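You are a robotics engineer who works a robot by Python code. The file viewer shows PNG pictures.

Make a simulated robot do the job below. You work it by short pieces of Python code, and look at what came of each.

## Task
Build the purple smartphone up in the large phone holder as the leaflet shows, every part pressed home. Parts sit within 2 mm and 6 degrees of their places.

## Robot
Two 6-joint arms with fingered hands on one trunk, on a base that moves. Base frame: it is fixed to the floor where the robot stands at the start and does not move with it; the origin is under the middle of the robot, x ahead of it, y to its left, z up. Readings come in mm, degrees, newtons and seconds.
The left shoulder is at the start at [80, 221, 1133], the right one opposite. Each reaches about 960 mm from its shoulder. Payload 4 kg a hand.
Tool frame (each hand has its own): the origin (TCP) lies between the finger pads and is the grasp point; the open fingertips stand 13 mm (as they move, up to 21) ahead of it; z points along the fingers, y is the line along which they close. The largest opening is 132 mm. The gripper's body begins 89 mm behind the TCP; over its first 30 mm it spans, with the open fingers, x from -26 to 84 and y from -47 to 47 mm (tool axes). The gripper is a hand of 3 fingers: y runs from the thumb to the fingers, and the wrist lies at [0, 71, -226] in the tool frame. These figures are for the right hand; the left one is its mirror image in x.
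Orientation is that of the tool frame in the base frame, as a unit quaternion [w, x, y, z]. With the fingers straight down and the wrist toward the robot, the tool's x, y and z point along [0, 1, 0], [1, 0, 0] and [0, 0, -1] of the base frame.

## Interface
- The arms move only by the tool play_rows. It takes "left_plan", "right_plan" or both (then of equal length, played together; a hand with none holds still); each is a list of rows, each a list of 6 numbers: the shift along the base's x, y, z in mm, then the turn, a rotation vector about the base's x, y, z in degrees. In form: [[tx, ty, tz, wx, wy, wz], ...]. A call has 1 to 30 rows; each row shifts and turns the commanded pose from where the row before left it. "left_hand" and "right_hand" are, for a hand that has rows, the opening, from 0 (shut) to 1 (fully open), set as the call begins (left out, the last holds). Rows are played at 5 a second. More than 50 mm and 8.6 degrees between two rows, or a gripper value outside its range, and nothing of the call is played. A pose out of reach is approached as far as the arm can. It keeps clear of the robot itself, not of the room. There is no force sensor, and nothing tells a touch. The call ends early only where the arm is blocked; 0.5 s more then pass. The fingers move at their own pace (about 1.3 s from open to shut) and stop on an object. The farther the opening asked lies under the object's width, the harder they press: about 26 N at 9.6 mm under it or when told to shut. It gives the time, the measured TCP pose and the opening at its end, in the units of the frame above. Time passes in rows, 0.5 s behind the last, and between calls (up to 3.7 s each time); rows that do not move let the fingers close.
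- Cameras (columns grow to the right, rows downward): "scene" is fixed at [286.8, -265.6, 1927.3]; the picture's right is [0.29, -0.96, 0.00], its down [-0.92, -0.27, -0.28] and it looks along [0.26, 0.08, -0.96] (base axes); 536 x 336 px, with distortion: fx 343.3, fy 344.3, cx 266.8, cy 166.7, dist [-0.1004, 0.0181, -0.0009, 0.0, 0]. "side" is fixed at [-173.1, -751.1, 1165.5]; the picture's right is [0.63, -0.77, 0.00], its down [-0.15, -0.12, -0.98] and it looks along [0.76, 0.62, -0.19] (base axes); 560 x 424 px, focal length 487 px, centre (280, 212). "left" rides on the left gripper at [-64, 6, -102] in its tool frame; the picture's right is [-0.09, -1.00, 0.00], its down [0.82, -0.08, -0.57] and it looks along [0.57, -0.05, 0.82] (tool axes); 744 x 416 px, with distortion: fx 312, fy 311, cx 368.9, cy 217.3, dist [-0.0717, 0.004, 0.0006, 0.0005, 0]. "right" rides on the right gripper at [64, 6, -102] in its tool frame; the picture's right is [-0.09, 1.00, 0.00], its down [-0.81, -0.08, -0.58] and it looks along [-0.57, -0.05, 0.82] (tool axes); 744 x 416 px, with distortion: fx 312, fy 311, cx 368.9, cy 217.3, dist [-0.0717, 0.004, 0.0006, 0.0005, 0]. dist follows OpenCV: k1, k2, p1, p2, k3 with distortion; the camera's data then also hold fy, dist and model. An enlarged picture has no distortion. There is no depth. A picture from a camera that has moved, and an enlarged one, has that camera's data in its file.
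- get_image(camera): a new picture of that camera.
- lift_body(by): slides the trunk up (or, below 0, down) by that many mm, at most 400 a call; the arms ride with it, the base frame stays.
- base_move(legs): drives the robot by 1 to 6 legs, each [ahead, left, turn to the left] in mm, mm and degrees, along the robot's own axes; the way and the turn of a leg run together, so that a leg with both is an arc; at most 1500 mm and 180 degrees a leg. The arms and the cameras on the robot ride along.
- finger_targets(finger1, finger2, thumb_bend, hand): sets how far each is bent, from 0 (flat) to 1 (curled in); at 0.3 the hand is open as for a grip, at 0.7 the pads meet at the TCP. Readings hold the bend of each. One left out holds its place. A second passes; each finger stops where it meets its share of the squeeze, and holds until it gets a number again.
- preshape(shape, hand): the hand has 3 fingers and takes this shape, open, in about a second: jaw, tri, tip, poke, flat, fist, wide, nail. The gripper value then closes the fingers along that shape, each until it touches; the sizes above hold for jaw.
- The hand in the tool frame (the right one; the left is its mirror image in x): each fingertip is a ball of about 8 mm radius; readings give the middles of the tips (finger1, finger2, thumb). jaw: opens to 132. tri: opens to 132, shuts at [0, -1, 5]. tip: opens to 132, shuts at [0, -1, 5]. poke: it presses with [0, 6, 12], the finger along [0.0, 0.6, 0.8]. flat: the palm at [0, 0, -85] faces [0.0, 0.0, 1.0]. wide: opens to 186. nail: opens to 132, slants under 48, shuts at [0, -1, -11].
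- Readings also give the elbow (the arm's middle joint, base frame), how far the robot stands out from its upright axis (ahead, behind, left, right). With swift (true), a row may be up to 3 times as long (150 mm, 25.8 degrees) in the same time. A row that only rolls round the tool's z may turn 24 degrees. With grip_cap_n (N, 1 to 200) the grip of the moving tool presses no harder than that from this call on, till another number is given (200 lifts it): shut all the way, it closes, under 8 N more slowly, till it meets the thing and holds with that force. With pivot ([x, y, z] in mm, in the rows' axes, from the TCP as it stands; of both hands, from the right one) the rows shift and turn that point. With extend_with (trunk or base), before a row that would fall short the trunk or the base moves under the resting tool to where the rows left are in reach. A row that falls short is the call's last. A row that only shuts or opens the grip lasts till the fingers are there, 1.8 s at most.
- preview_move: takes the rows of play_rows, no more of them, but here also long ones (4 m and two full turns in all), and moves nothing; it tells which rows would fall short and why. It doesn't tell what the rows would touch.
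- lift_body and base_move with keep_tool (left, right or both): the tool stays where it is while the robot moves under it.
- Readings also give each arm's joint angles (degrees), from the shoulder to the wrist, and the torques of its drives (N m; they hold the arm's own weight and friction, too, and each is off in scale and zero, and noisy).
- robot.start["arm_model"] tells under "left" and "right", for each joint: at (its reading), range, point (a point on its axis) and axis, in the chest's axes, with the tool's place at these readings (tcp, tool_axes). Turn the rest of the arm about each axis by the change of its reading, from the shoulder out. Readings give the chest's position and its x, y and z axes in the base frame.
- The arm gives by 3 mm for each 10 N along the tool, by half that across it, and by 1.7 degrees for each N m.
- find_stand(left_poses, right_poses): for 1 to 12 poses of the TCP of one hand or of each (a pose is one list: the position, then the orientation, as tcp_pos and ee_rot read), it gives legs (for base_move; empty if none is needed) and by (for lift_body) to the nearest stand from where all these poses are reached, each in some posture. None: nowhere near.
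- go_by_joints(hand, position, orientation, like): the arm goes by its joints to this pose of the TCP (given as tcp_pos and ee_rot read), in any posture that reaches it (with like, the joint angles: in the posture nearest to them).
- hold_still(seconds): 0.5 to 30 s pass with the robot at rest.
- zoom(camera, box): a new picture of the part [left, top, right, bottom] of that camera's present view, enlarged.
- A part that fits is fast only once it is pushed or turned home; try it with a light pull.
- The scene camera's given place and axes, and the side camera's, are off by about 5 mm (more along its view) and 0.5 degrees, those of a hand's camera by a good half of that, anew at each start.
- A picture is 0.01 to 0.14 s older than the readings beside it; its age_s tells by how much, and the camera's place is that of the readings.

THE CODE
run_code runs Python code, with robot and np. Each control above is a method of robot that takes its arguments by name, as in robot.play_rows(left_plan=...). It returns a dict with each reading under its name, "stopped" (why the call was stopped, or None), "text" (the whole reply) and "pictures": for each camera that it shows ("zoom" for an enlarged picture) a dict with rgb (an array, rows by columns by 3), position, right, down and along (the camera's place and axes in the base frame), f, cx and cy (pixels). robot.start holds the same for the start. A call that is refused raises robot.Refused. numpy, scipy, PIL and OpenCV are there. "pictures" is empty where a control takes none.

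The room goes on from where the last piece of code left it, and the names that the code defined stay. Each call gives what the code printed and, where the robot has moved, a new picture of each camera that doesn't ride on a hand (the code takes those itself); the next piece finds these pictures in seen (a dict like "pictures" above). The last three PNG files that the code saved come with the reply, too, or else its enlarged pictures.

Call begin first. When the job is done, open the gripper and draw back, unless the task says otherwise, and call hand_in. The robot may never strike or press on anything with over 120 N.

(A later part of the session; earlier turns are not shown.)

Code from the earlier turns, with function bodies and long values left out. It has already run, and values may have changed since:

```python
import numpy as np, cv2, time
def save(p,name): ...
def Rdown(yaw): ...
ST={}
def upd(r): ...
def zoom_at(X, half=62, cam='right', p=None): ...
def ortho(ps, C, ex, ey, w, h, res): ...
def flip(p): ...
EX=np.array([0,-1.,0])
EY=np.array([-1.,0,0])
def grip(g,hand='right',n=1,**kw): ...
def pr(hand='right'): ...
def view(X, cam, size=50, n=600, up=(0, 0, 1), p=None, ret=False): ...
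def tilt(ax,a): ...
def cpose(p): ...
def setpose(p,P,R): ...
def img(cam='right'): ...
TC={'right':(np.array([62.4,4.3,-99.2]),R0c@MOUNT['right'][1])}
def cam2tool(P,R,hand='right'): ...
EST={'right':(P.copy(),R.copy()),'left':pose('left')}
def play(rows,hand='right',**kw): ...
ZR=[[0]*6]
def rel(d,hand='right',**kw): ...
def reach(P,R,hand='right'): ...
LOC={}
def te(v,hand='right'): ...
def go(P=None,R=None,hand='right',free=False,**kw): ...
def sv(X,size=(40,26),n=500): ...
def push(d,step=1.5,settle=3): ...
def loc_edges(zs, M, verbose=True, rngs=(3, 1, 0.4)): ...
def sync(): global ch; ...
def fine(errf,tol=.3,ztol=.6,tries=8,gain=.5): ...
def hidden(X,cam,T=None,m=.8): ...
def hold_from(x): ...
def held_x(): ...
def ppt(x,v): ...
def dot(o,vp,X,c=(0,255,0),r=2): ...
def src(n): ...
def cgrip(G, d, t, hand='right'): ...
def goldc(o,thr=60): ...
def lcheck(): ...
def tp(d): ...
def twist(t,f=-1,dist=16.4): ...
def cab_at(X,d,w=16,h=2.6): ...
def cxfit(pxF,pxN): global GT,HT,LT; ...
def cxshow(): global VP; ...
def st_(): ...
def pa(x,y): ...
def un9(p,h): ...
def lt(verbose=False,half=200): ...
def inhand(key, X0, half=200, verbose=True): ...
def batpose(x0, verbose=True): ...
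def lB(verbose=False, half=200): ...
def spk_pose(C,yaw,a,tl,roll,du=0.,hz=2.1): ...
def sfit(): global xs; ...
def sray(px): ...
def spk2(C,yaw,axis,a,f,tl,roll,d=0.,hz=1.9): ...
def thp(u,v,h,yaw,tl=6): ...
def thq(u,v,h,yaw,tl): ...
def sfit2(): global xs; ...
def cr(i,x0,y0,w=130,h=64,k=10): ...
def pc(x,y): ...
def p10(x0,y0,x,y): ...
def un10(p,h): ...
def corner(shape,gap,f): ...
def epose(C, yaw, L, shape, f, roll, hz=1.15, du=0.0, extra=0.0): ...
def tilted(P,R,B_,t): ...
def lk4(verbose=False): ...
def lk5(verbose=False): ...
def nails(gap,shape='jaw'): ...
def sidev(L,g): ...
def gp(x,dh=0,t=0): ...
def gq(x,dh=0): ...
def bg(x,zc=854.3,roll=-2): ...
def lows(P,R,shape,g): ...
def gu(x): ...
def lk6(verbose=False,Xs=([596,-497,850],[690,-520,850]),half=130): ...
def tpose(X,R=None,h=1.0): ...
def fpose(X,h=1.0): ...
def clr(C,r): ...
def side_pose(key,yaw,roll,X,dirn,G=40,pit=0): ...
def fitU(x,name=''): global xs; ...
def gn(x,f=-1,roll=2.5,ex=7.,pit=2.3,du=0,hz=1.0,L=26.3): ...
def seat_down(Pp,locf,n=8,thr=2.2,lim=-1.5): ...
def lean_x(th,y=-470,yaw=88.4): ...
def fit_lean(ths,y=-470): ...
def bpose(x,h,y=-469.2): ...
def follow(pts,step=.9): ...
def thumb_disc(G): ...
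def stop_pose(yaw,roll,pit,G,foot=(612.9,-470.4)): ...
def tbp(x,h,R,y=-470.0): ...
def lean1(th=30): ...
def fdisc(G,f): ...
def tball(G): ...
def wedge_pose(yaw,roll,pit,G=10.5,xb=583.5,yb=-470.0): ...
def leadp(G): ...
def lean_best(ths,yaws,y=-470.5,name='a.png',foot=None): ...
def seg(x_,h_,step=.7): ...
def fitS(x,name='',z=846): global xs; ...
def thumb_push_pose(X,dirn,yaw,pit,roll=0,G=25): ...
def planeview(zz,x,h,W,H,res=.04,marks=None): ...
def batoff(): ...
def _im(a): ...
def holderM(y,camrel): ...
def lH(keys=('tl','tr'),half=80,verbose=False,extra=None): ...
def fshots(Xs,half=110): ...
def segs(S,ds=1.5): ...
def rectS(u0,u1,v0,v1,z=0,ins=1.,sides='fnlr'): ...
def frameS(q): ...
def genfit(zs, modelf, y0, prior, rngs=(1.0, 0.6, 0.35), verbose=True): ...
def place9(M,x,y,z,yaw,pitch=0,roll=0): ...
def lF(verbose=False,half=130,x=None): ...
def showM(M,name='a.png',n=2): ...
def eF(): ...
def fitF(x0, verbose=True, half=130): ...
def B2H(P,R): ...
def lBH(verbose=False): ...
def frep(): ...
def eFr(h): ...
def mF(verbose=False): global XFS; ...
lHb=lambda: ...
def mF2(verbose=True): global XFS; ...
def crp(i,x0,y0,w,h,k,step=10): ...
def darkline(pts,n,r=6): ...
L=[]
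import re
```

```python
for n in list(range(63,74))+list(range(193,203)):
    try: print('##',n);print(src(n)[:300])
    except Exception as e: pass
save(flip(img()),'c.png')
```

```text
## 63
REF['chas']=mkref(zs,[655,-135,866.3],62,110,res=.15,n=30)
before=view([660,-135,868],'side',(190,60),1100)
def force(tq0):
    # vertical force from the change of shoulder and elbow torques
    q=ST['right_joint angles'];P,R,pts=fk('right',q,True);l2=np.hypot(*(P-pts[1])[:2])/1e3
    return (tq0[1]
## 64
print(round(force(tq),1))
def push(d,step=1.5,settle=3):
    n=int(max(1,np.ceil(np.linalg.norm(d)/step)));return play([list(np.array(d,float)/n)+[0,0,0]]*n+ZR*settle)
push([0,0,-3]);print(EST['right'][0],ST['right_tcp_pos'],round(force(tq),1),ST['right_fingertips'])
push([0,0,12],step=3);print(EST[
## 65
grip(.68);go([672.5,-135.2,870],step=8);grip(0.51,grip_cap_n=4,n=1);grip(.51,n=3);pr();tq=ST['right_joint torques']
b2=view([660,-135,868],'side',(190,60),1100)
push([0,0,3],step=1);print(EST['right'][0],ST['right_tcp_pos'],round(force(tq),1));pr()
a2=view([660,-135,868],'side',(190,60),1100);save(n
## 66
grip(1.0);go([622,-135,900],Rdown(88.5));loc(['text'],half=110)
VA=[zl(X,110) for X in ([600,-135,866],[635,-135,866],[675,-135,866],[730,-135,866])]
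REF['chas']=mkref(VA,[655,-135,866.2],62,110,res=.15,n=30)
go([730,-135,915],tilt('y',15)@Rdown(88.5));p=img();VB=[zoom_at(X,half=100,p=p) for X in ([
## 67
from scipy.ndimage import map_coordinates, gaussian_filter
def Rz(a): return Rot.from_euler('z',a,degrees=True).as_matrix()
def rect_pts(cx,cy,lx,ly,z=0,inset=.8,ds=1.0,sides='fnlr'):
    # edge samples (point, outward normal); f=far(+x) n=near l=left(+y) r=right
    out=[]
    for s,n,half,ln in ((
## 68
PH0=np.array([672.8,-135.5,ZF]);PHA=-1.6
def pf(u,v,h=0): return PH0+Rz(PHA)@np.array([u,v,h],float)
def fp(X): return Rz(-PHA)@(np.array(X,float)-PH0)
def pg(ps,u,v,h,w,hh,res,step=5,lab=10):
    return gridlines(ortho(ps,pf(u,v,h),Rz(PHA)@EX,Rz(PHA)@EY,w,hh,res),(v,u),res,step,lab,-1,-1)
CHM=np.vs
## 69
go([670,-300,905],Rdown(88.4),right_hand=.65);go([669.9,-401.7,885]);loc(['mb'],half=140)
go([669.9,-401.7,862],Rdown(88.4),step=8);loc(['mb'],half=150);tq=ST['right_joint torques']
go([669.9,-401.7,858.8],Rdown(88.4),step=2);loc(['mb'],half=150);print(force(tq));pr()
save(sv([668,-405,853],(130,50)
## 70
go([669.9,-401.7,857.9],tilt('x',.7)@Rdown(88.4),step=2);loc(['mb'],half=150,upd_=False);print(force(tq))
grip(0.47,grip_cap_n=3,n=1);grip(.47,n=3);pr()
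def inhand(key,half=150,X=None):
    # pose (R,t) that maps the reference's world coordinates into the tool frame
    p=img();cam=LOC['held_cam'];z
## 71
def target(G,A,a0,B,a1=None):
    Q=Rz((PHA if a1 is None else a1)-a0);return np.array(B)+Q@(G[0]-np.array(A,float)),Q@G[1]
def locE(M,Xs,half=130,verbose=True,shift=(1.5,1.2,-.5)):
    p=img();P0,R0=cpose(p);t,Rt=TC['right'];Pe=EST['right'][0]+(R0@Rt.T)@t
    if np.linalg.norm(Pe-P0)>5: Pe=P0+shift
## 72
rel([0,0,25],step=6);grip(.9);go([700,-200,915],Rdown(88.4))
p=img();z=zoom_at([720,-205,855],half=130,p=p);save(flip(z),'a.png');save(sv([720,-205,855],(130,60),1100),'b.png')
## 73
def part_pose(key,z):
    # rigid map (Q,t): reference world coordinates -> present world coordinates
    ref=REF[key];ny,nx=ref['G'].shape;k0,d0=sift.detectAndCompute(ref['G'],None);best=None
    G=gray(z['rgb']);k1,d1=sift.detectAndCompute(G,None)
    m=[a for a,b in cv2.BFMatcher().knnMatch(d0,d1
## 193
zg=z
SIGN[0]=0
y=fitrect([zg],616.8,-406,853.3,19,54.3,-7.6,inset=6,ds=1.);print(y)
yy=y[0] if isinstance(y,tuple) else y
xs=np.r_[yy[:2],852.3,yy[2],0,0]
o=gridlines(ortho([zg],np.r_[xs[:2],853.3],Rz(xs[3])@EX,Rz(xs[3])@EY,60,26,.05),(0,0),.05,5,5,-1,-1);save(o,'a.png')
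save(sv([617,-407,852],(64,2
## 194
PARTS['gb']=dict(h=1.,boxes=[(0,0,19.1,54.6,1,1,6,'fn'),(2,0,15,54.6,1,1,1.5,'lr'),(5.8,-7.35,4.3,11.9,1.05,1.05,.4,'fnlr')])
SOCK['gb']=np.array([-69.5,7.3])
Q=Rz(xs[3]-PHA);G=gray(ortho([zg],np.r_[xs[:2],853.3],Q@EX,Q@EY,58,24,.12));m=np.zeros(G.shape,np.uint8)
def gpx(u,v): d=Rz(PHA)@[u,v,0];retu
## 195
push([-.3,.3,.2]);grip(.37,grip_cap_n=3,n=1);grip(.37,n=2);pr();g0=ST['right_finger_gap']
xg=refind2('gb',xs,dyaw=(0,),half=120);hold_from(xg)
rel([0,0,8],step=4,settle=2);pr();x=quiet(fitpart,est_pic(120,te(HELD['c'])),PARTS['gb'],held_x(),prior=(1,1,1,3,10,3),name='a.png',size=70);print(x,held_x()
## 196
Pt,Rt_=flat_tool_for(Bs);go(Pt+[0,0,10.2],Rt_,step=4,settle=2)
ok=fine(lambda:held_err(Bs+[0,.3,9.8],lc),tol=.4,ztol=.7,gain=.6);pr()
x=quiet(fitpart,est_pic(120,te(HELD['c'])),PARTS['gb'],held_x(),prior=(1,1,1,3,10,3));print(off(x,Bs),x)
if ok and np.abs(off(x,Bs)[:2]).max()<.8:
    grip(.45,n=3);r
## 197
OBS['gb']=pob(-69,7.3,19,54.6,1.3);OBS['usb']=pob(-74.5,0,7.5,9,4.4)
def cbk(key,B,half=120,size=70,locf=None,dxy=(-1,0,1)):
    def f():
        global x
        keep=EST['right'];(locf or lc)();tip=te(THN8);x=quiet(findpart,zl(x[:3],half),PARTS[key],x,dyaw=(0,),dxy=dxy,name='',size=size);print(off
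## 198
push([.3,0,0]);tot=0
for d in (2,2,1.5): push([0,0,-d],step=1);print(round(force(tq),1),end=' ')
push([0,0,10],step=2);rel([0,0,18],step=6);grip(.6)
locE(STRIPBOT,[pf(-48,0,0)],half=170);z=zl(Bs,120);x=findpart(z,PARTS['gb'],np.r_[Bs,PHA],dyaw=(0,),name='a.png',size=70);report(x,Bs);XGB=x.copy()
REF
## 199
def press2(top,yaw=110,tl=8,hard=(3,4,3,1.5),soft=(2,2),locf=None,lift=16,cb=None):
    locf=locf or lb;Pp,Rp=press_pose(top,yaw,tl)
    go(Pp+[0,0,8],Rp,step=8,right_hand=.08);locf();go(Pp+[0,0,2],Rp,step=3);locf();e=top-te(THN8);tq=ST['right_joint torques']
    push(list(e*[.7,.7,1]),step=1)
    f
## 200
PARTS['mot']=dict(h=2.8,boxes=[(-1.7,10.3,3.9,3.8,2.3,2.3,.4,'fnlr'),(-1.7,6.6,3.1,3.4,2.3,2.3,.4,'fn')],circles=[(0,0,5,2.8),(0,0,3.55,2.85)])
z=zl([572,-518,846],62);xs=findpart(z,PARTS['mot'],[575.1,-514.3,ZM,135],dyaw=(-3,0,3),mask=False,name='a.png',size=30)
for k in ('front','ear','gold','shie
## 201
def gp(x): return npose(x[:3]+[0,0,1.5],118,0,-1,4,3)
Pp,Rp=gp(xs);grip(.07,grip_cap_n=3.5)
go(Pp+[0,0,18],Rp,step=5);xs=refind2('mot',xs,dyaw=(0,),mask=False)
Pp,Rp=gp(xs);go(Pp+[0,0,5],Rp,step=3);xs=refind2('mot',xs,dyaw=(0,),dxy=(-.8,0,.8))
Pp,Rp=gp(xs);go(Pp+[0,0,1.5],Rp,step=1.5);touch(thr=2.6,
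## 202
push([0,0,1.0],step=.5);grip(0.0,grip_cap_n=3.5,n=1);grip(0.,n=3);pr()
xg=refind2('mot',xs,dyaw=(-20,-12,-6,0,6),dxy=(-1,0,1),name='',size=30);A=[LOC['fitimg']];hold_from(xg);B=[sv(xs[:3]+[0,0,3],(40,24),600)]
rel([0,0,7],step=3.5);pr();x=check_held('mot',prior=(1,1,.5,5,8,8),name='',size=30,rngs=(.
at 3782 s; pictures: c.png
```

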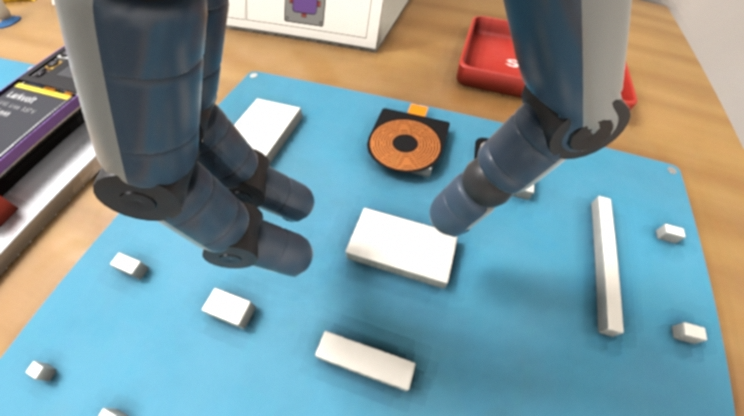

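```python
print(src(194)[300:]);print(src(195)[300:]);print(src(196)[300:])
def circS(r,z,a0=0,a1=360,n=24,cx=0,cy=0):
    a=np.radians(np.linspace(a0,a1,n,endpoint=False));c,s=np.cos(a),np.sin(a);return np.c_[cx+r*c,cy+r*s,np.full(n,z),c,s,0*a,-s,c,0*a]
def coilS(q):
    ro,ri,W,uf,tw,ut=q
    return np.vstack([circS(ro,0,n=48),circS(ri,0,n=24),segs(rectS(2,uf,-W/2,W/2,-.1,2.5,'lr')+rectS(uf,ut,-tw/2,tw/2,-.1,1,'flr')+rectS(0,uf,-W/2,-5,-.1,2.5,'f')+rectS(0,uf,5,W/2,-.1,2.5,'f'))])
upd(robot.preshape(shape='jaw',hand='right'));go([700,-388,895],Rdown(88.4),right_hand=.8);play(ZR*3)
lk6(True,Xs=([690,-500,850],[720,-500,850]),half=150) if False else None
sync();p=img();z=zoom_at([742,-388,853],half=110,p=p)
y=genfit([z],lambda y:place9(coilS(y[3:]),y[0],y[1],852.8,y[2]),[733.5,-387.1,-1.5,21.1,7.9,45.6,27.6,12,37.7],[3,3,2,.3,.3,.5,.5,.5,.5],rngs=(.7,.6,.5,.35))
o=z['rgb'].copy();dot(o,z,place9(coilS(y[3:]),y[0],y[1],852.8,y[2])[:,:3],r=1);save(cv2.resize(o[::-1,::-1],None,fx=1.6,fy=1.6),'a.png')
```

```text
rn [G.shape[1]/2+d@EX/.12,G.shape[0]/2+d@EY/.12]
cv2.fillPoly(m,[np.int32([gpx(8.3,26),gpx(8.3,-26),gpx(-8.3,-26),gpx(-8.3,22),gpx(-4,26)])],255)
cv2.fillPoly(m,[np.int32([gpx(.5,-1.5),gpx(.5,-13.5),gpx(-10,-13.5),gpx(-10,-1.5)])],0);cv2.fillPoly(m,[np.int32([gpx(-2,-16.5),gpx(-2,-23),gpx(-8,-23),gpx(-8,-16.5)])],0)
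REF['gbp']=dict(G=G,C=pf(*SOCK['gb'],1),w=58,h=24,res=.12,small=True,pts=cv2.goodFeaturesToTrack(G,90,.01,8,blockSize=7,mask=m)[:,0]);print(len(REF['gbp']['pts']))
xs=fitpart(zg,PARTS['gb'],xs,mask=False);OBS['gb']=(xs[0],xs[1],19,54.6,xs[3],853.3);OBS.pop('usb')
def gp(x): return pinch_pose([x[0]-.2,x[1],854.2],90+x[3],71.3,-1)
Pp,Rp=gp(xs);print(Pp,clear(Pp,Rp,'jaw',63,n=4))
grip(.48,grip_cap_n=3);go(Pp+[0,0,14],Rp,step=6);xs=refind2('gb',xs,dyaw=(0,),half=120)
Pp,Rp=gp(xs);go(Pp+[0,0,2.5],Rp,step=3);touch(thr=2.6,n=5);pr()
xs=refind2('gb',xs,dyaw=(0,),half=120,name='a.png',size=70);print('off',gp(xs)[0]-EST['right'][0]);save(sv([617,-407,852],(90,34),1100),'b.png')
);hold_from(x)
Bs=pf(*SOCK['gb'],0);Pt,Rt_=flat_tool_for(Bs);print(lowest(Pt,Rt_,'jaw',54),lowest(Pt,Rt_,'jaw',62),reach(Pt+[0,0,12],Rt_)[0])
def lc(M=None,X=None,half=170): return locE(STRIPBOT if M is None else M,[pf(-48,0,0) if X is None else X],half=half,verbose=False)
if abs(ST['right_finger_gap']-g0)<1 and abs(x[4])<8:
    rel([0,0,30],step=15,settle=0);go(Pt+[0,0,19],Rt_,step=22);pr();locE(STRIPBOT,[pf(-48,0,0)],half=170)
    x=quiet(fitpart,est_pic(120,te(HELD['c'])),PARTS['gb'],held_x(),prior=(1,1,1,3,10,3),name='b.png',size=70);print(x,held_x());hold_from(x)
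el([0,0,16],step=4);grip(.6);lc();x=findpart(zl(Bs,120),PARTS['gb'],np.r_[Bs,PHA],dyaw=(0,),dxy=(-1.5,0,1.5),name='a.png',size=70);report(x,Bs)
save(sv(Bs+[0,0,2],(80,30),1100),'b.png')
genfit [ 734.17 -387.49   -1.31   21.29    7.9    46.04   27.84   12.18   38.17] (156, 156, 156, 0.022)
at 3785 s; pictures: scene, side, a.png
```

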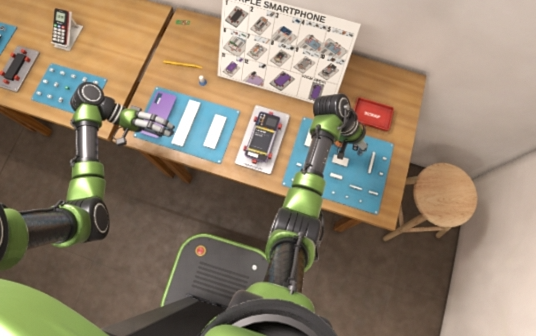

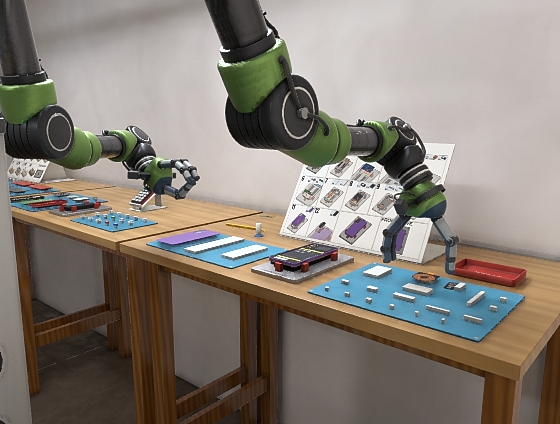

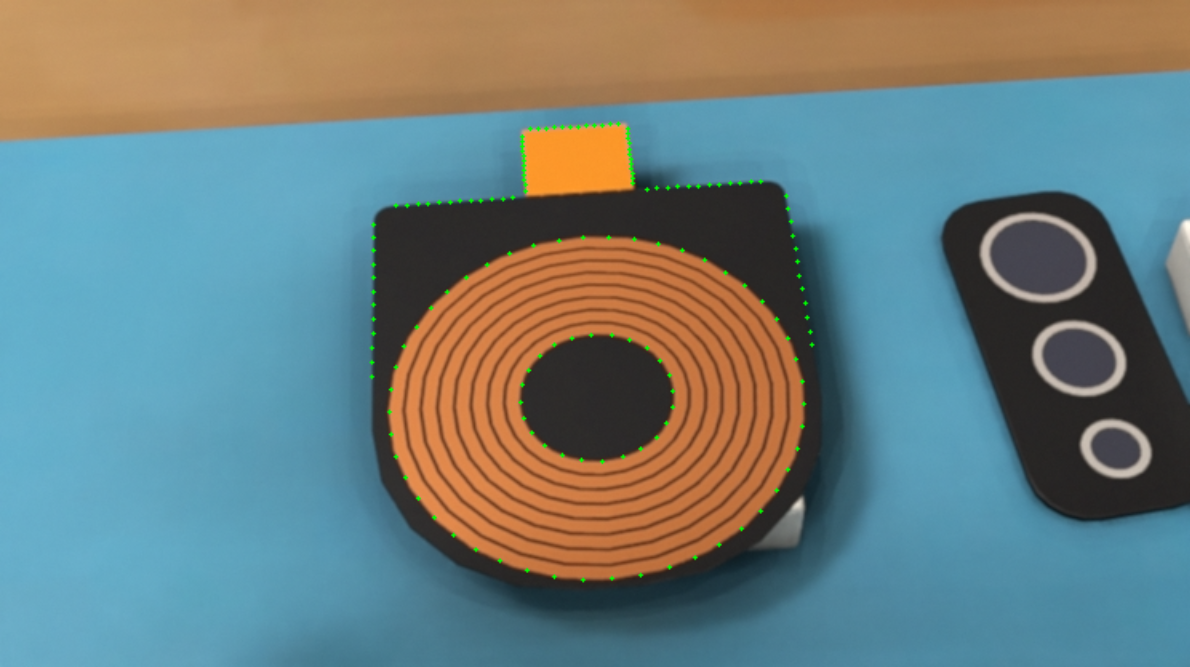

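```python
CQ=y[3:].copy();CM=coilS(CQ);XC=np.r_[y[:2],852.8,y[2],0,0]
ciso=np.ones(len(CM),bool);ciso[:48]=False;ciso[48:72]=False
def lP(M,x,Xs,iso_,half=130,verbose=False,rng=2.5):
    # localise on a part taken as lying still at x
    M=place9(M,*x)[:,:6];p=img();P0,R0=cpose(p);t,Rt=TC['right'];Pe=EST['right'][0]+(R0@Rt.T)@t
    zs=[setpose(zoom_at(ppt(x,X),half=half,p=setpose(p,Pe,R0)),Pe,R0) for X in Xs];vis=~hidden(M[:,:3],Pe,m=1.5)
    P,R=loc_edges(zs,M[iso_&vis],False,rngs=(rng,1));zs=[setpose(z,P,R0) for z in zs]
    P,R=loc_edges(zs,M[vis],verbose,rngs=(.5,.4,.3));LOC.update(cam=(P,R),p=p,z=[setpose(z,P,R) for z in zs]);EST['right']=cam2tool(P,R);return EST['right']
def fitP(M,x0,Xs,iso_,half=130,verbose=False,prior=(2,2,2,3,3,3),rng=2.5):
    p=img();P0,R0=cpose(p);t,Rt=TC['right'];EST['right']=(EST['right'][0],R0@Rt.T);Pe=te(t)
    zs=[setpose(zoom_at(ppt(x0,X),half=half,p=setpose(p,Pe,R0)),Pe,R0) for X in Xs];vis=~hidden(place9(M,*x0)[:,:3],Pe,m=1.5)
    x=genfit(zs,lambda y:place9(M[iso_&vis],*y),x0,prior,rngs=(rng,1),verbose=False)
    x=genfit(zs,lambda y:place9(M[vis],*y),x,prior,rngs=(.5,.4,.3),verbose=verbose);LOC.update(p=p,z=zs,cam=(Pe,R0));return x
lC=lambda v=False: lP(CM,XC,[[7,0,0]],ciso,130,v)
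fitC=lambda x0,v=False,**k: fitP(CM,x0,[[7,0,0]],ciso,130,v,**k)
RG=Rdown(90+XC[3]);PG=ppt(XC,[11,0,0]);PG[2]=844.3+14.5;PG=PG+RG@[0,1.2,0]
print(reach(PG,RG)[0])
grip(51/132);go(PG+[0,0,20],RG,step=8);pr();lC(True);print(EST['right'][0]-PG)
go(PG+[0,0,9],RG,step=4);lC(True);print(EST['right'][0]-PG)
go(PG+[0,0,2.5],RG,step=2);lC(True);print(EST['right'][0]-PG)
showM(place9(CM,*XC),n=1);save(sv(ppt(XC,[11,0,-2]),(90,40),1200),'b.png')
```

```text
22.22701061657937
[744.4, -386.7, 878.1] 51.7 jaw [0.55, 0.55, 0.54] [[12.8, 32.8, 4.9], [-11.7, 33.7, 5.0], [0.0, -35.1, 4.0]]
loc_edges [ 0.07 -0.01 -0.07  0.    0.   -0.01] (155, 156, 0.028)
[-2.48 -1.99 19.83]
loc_edges [ 0.06  0.   -0.04 -0.    0.    0.01] (154, 156, 0.024)
[0.49 0.14 8.65]
loc_edges [ 0.06  0.03 -0.03 -0.    0.    0.  ] (150, 156, 0.024)
[0.22 0.18 3.06]
at 3791 s; pictures: scene, side, a.png, b.png
```

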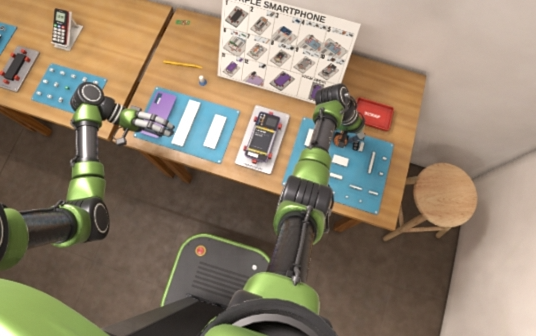

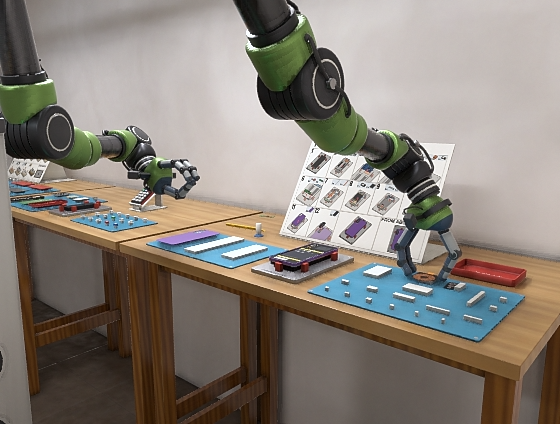

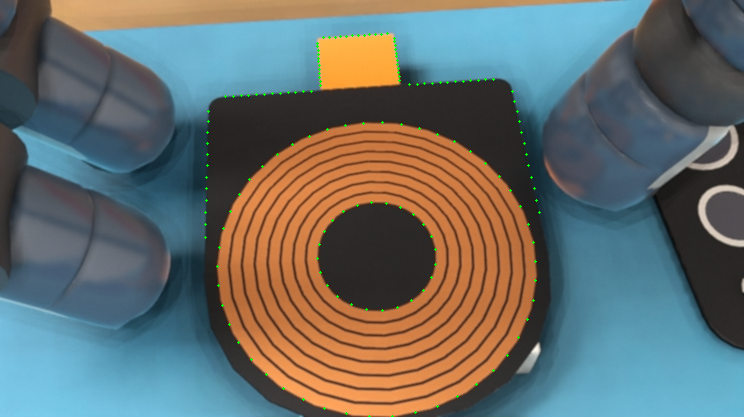

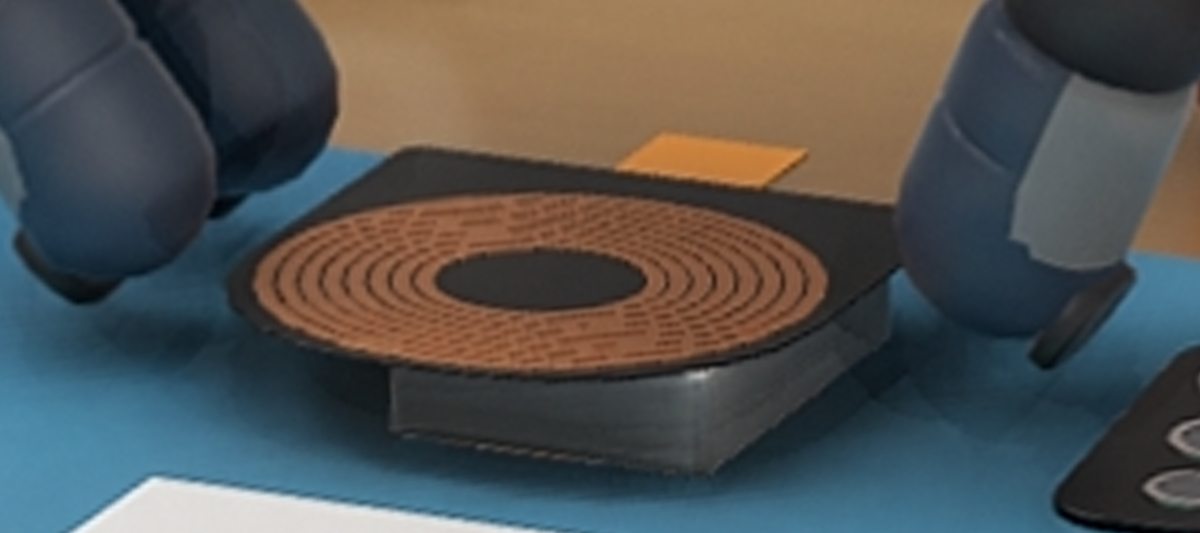

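```python
PG=PG-RG@[0,.5,0]
push([0,0,-1.2],step=.7);lC();print(EST['right'][0]-PG)
seat_down(PG,lC,n=9,thr=2.2,lim=-1.6);pr()
print([(te(t)[2]-852.8).round(2) for t in ST['right_fingertips']])
showM(place9(CM,*XC),n=1);save(sv(ppt(XC,[11,0,-2]),(90,40),1200),'b.png')
```

```text
[0.51 0.46 1.02]
[(0.06, 0.3), (0.06, -0.3), (-0.09, 1.0), (0.08, 0.6), (-0.16, 3.7)] [ 0.31  0.49 -0.16]
[746.5, -385.4, 858.0] 51.4 jaw [0.55, 0.55, 0.54] [[12.8, 32.8, 4.9], [-11.8, 33.7, 5.5], [0.0, -35.1, 4.0]]
[np.float64(0.96), np.float64(0.41), np.float64(1.8)]
at 3798 s; pictures: scene, side, a.png, b.png
```

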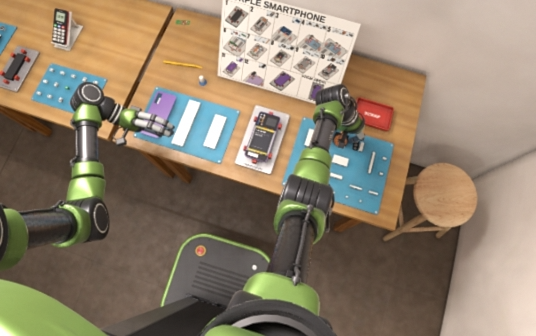

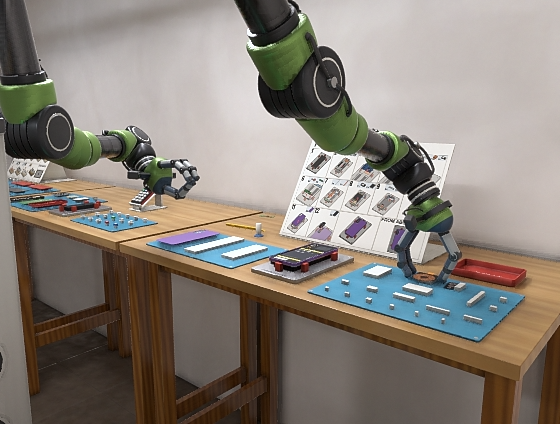

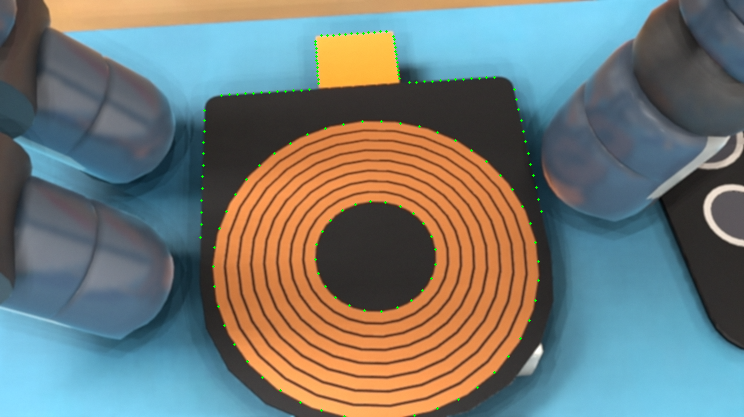

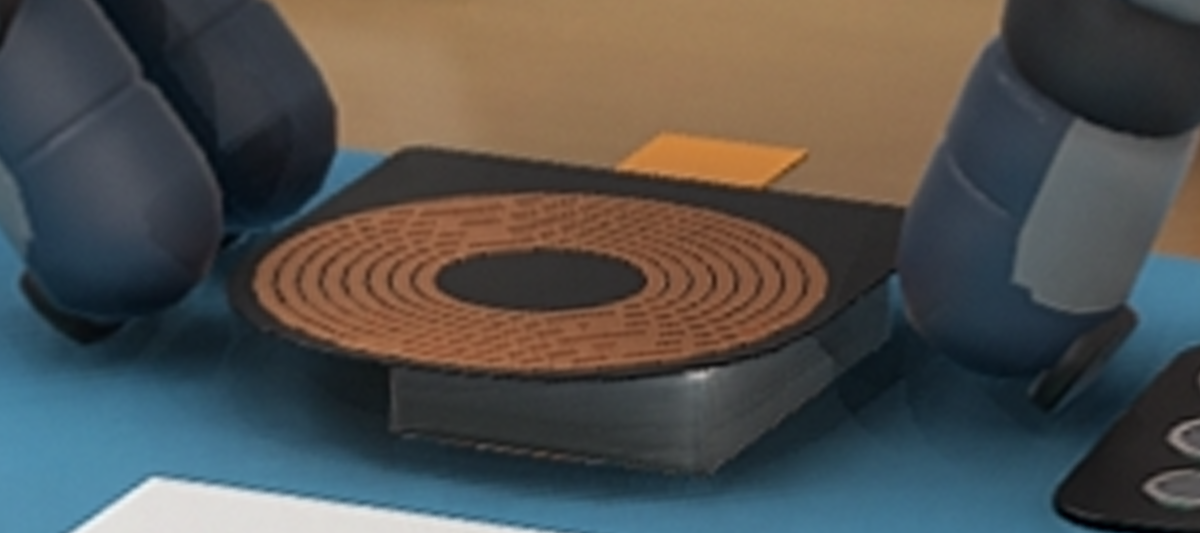

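```python
push([0,0,.9],step=.5);lC();print(EST['right'][0]-PG)
grip(0,grip_cap_n=3);play(ZR*5);pr()
x=fitC(XC,True);hold_from(x);print(x-XC)
A=[sv(ppt(XC,[11,0,0]),(90,34),1200)]
push([0,0,5],step=1.3);pr();x=fitC(held_x(),True);hold_from(x)
play(ZR*10);pr();x=fitC(held_x(),True);hold_from(x)
A.append(sv(ppt(XC,[11,0,0]),(90,34),1200));save(np.vstack(A),'b.png');showM(place9(CM,*x),n=1)
```

```text
[ 0.22 -0.3   0.27]
[747.0, -385.2, 858.3] 42.5 jaw [0.57, 0.57, 0.57] [[12.2, 30.0, 5.1], [-12.0, 29.1, 4.8], [0.3, -30.3, 4.9]]
genfit [ 734.31 -386.92  852.85   -1.47   -0.04    0.12] (139, 139, 142, 0.025)
in tool [11.11  0.24  6.19]
[ 0.14  0.56  0.05 -0.16 -0.04  0.12]
[746.6, -385.5, 863.7] 34.6 jaw [0.6, 0.6, 0.6] [[12.0, 25.2, 4.7], [-12.1, 25.1, 5.0], [0.1, -25.0, 3.0]]
genfit [ 735.82 -386.83  855.38   -5.91   -2.68   -5.22] (39, 52, 121, 0.05)
in tool [9.59 0.39 8.68]
[746.7, -385.4, 864.1] 30.9 jaw [0.61, 0.61, 0.61] [[12.6, 23.2, 5.0], [-12.5, 23.0, 5.4], [-0.9, -23.6, 3.5]]
genfit [ 738.   -391.35  845.3     0.38  -15.33    2.94] (54, 66, 116, 0.037)
in tool [ 7.36 -4.06 18.78]
at 3806 s; pictures: scene, side, b.png, a.png
```

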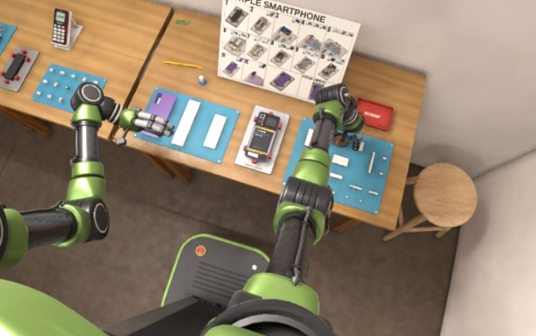

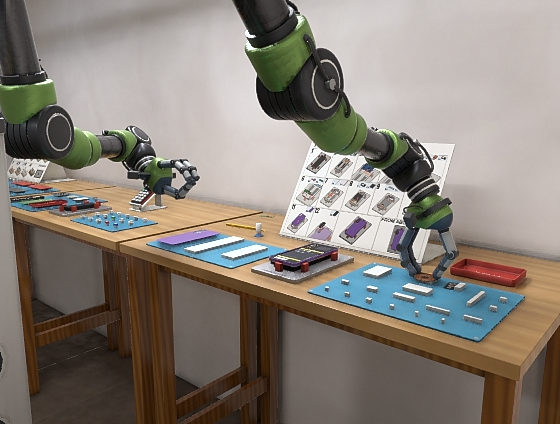

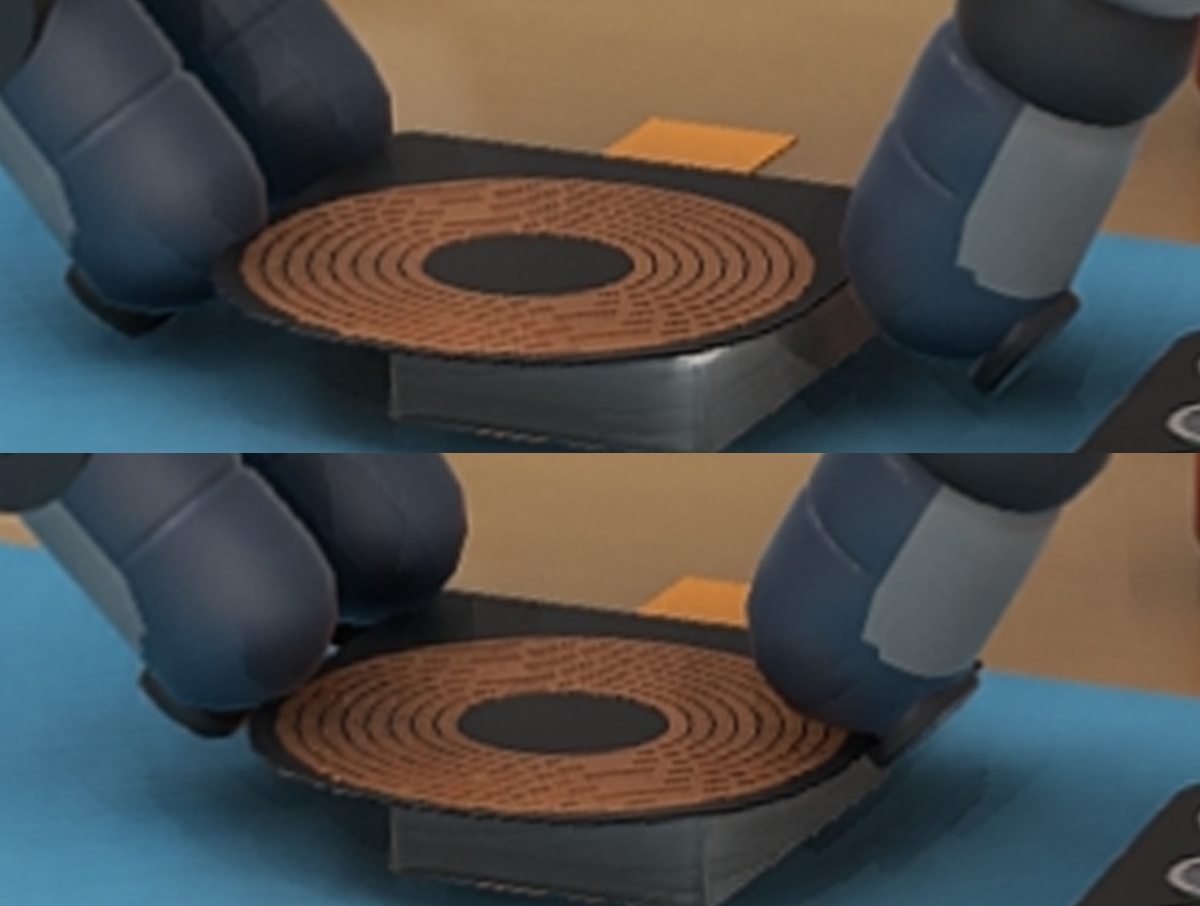

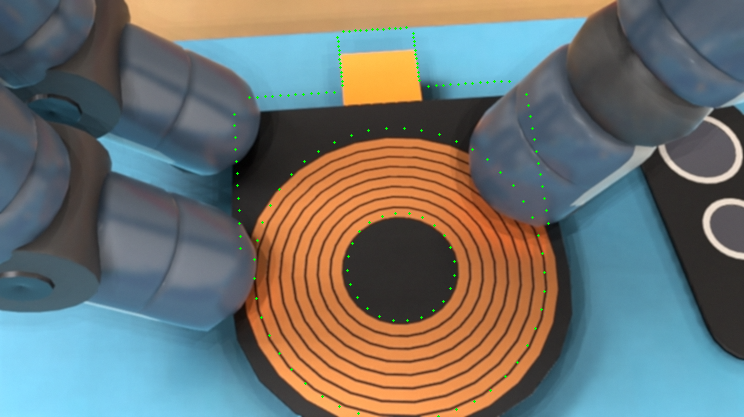

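```python
grip(52/132);rel([0,0,22],step=4);grip(.7)
sync_z=EST['right'][0].copy()
x0=XC+[0,-3,0,0,0,0];x=fitC(x0,True,prior=(3,3,1,3,1,1));print(x-XC);showM(place9(CM,*x),n=1);XC=np.r_[x[:2],852.8,x[3],0,0]
go([690,-388,892],Rdown(112.4));upd(robot.preshape(shape='nail',hand='right'));L=[]
for G in (36,30):
    grip(G/132);play(ZR*3);pr();L.append(view(te([0,0,-6]),'side',(70,22),1400))
save(np.vstack(L),'b.png')
```

```text
off by [ 1.2   2.34 -1.77] [ 0.02 -0.04 -0.05] [1.9, 30.7, 0.0, 49.9, -40.6, -82.0, -84.5]
genfit [ 734.95 -389.78  852.89   -1.24   -0.      0.29] (40, 52, 156, 0.045)
[ 0.78 -2.29  0.09  0.07 -0.    0.29]
off by [ 3.   0.4 -1.5] [ 0.    0.   -0.14] [2.9, 14.8, 0.0, 75.4, -37.3, -74.2, -109.9]
[692.7, -387.6, 890.4] 35.2 nail [0.64, 0.64, 0.48] [[12.4, 26.3, -10.4], [-11.8, 26.2, -10.2], [0.4, -26.8, -11.6]]
[692.7, -387.6, 890.4] 31.1 nail [0.66, 0.66, 0.48] [[12.8, 24.0, -11.6], [-12.0, 23.9, -11.1], [-0.5, -24.7, -11.4]]
at 3817 s; pictures: scene, side, a.png, b.png
```

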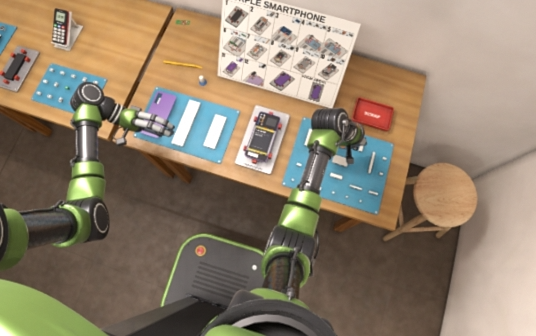

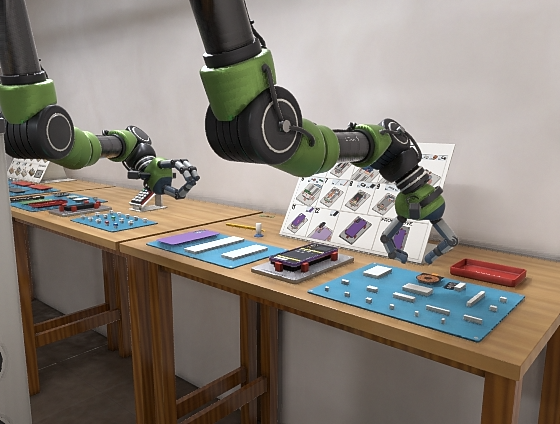

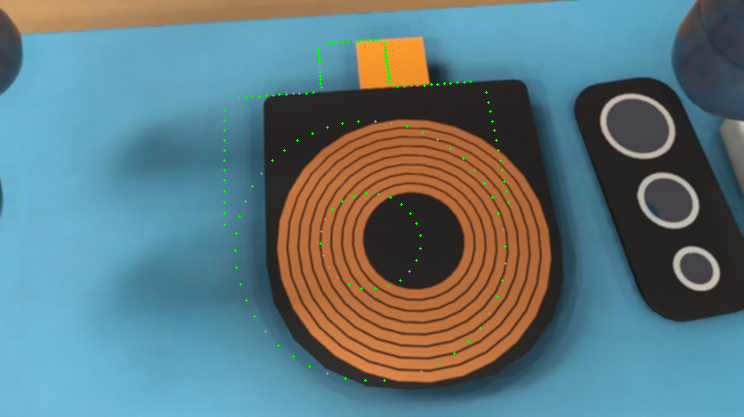

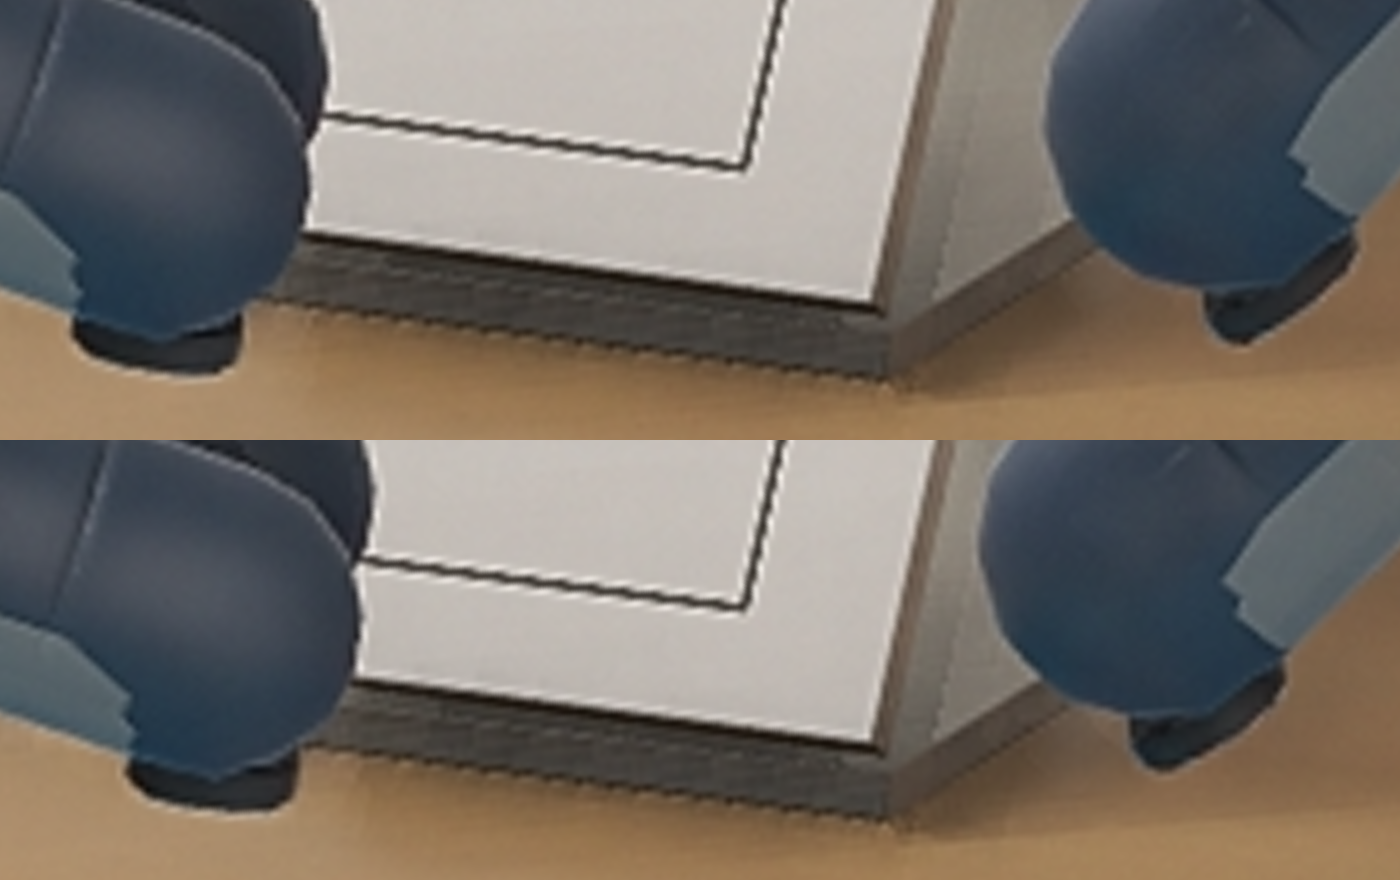

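```python
grip(46/132);go([712,-396,890],Rdown(88.6));sync()
p=img();z=zoom_at([742,-396,853],half=110,p=p);o=ortho([z],[738,-396,852.8],EX,EY,70,70,.1).astype(int)
m=((o[...,0]-o[...,2])>50).astype(np.uint8);m=cv2.morphologyEx(m,cv2.MORPH_CLOSE,np.ones((9,9),np.uint8));n_,lab,st,ce=cv2.connectedComponentsWithStats(m);i=1+st[1:,4].argmax();c=ce[i];print(st[i],c)
x0=np.r_[np.array([738,-396,852.8])+EX*(c[0]-350)*.1+EY*(c[1]-350)*.1,-1.3,0,0];print(x0)
x=fitC(x0,True,prior=(3,3,.05,3,.05,.05));XC=np.r_[x[:2],852.8,x[3],0,0];showM(place9(CM,*x),n=1)
def ngrip(x,below=1.0,u=11.5,roll=2.2):
    R=Rdown(90+x[3])@tilt('x',roll*SR);c=np.array([0,-2.4,-3.5]);return ppt(x,[u,0,-.5-below])-R@c,R
SR=1;P,R=ngrip(XC);print((R@[0,19,-4.3])[2],(R@[0,-23,-2.7])[2])
```

```text
[   135    183    433    433 127129] [351.14 398.65]
[ 733.14 -396.11  852.8    -1.3     0.      0.  ]
genfit [ 734.36 -394.96  852.39   -1.73    0.05    0.02] (154, 154, 156, 0.025)
3.567462167902792 3.580929483321636
at 3819 s; pictures: scene, side, a.png
```

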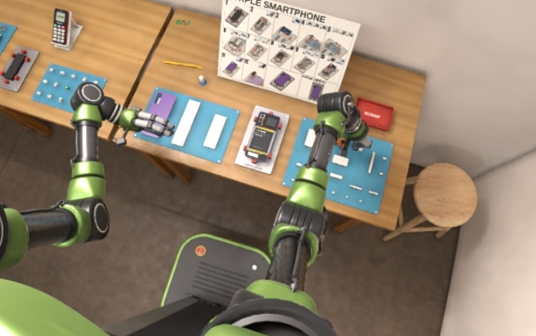

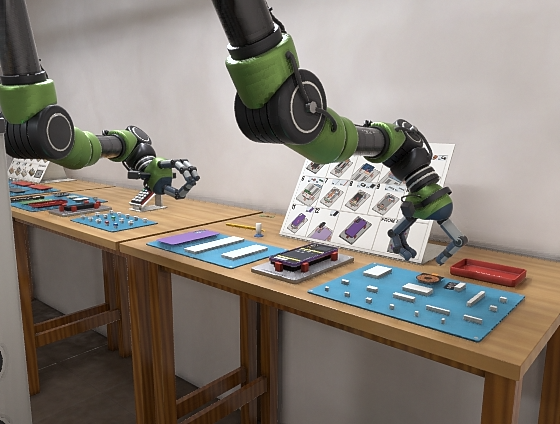

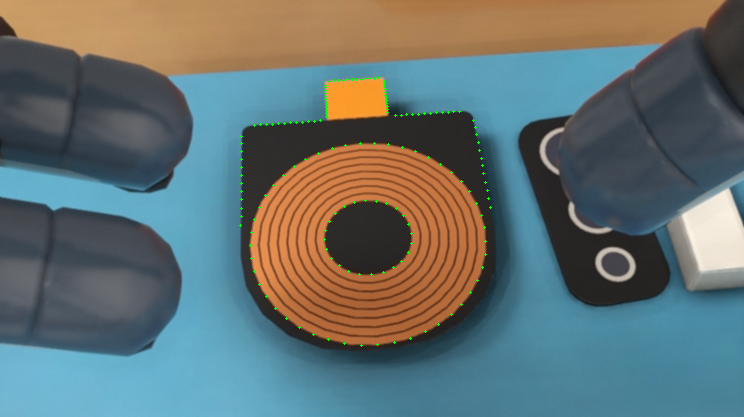

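```python
PG,RG=ngrip(XC);print(PG,reach(PG,RG)[0])
grip(44/132);go(PG+[0,0,20],RG,step=8);pr();lC(True);print(EST['right'][0]-PG)
go(PG+[0,0,8],RG,step=4);lC(True);print(EST['right'][0]-PG)
go(PG+[0,0,1.5],RG,step=2);lC(True)
def eC(): lC();return PG-EST['right'][0]
fine(eC,tol=.4,ztol=.3,tries=6,gain=.6);pr()
showM(place9(CM,*XC),n=1);save(sv(ppt(XC,[11,0,0]),(80,30),1400),'b.png')
```

```text
[ 745.93 -393.05  847.71] 15.744908133801609
[746.2, -392.9, 865.9] 45.4 nail [0.6, 0.6, 0.48] [[11.3, 29.8, -11.0], [-11.3, 29.7, -11.7], [-0.9, -31.9, -11.4]]
loc_edges [ 0.1   0.01 -0.1   0.    0.   -0.02] (154, 156, 0.029)
[-0.25 -0.32 19.66]
loc_edges [ 0.05  0.02 -0.05  0.    0.   -0.02] (152, 156, 0.027)
[-0.23  0.13  8.25]
loc_edges [ 0.07  0.04 -0.08  0.    0.   -0.02] (139, 148, 0.017)
  e [-0.08 -0.36 -1.98];  e [-0.12 -0.52 -0.04];  e [ 0.04 -0.41 -0.24];  e [ 0.53  0.02 -0.02];  e [-0.14  0.15  0.18]; ok
[746.7, -391.4, 847.1] 45.4 nail [0.6, 0.6, 0.48] [[11.3, 29.8, -11.0], [-11.3, 29.7, -11.7], [-0.9, -31.9, -11.4]]
at 3828 s; pictures: scene, side, a.png, b.png
```

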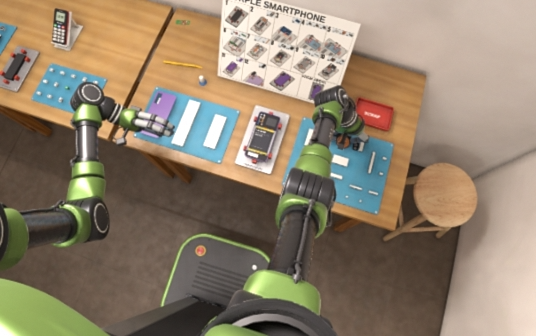

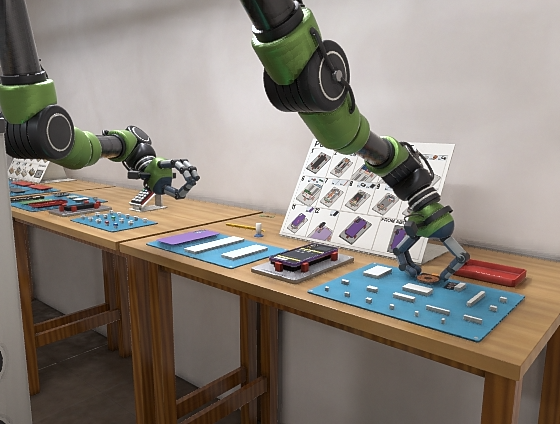

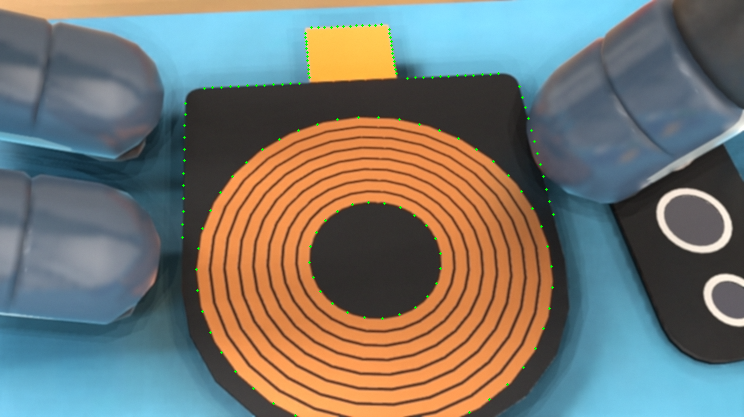

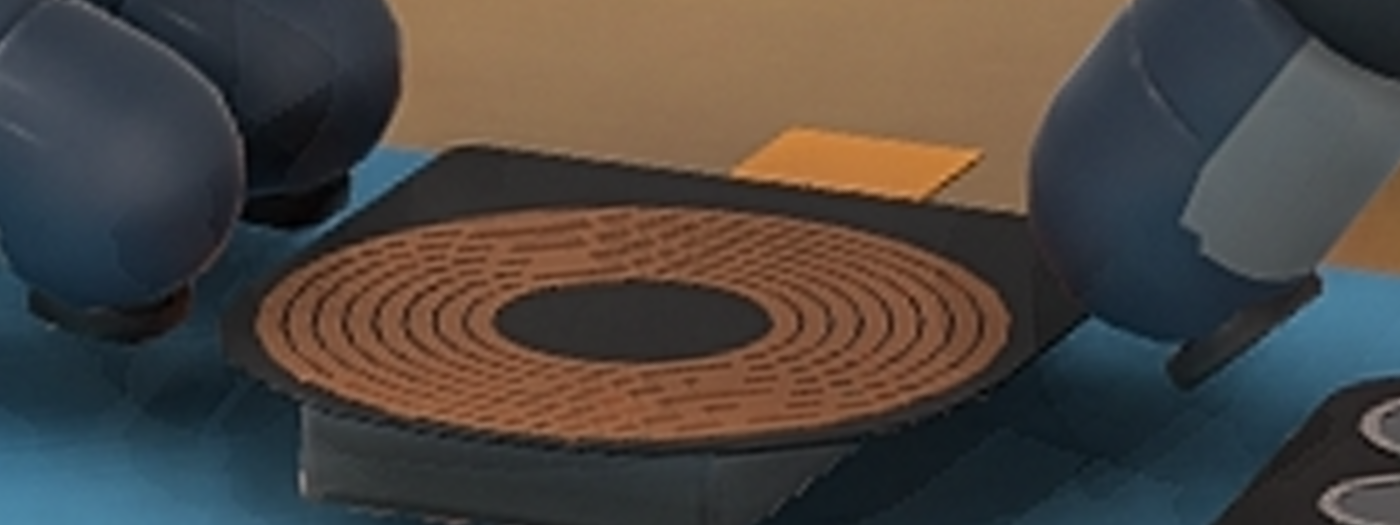

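```python
grip(29/132,grip_cap_n=2);play(ZR*6);pr()
x=fitC(XC,True);hold_from(x);print(x-XC)
A=[sv(ppt(XC,[11,0,0]),(80,30),1400)]
for k in range(3):
    push([0,0,1.0],step=.5);pr();x=fitC(x+[0,0,.5,0,0,0],True);hold_from(x)
A.append(sv(ppt(XC,[11,0,0]),(80,30),1400));save(np.vstack(A),'b.png');showM(place9(CM,*x),n=1)
```

```text
[746.0, -393.0, 847.9] 33.7 nail [0.65, 0.64, 0.48] [[12.2, 24.8, -11.6], [-11.7, 25.1, -11.1], [-0.2, -26.4, -11.9]]
genfit [ 734.34 -395.98  851.92   -1.33   -0.05    0.08] (115, 115, 122, 0.02)
in tool [11.62 -3.36 -4.27]
[-0.02 -1.02 -0.88  0.41 -0.05  0.08]
[745.5, -393.3, 848.1] 33.2 nail [0.65, 0.65, 0.48] [[11.9, 23.9, -11.0], [-11.7, 25.1, -11.1], [-0.2, -26.4, -11.9]]
genfit [ 734.41 -395.87  852.75   -1.53   -0.08    0.04] (117, 117, 123, 0.02)
in tool [11.56 -3.24 -4.1 ]
[745.5, -391.2, 848.2] 32.1 nail [0.65, 0.65, 0.48] [[11.9, 23.9, -11.0], [-11.6, 24.2, -10.3], [0.0, -25.8, -12.0]]
genfit [ 734.4  -394.93  853.2    -1.61    0.01   -1.59] (114, 114, 121, 0.02)
in tool [11.6  -2.3  -3.57]
[745.8, -392.8, 850.3] 32.1 nail [0.65, 0.65, 0.48] [[11.9, 23.9, -11.0], [-11.6, 24.2, -10.3], [0.0, -25.8, -12.0]]
genfit [ 734.43 -394.98  854.08   -1.48   -0.09   -1.61] (114, 114, 120, 0.017)
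in tool [11.57 -2.32 -3.46]
at 3834 s; pictures: scene, side, b.png, a.png
```

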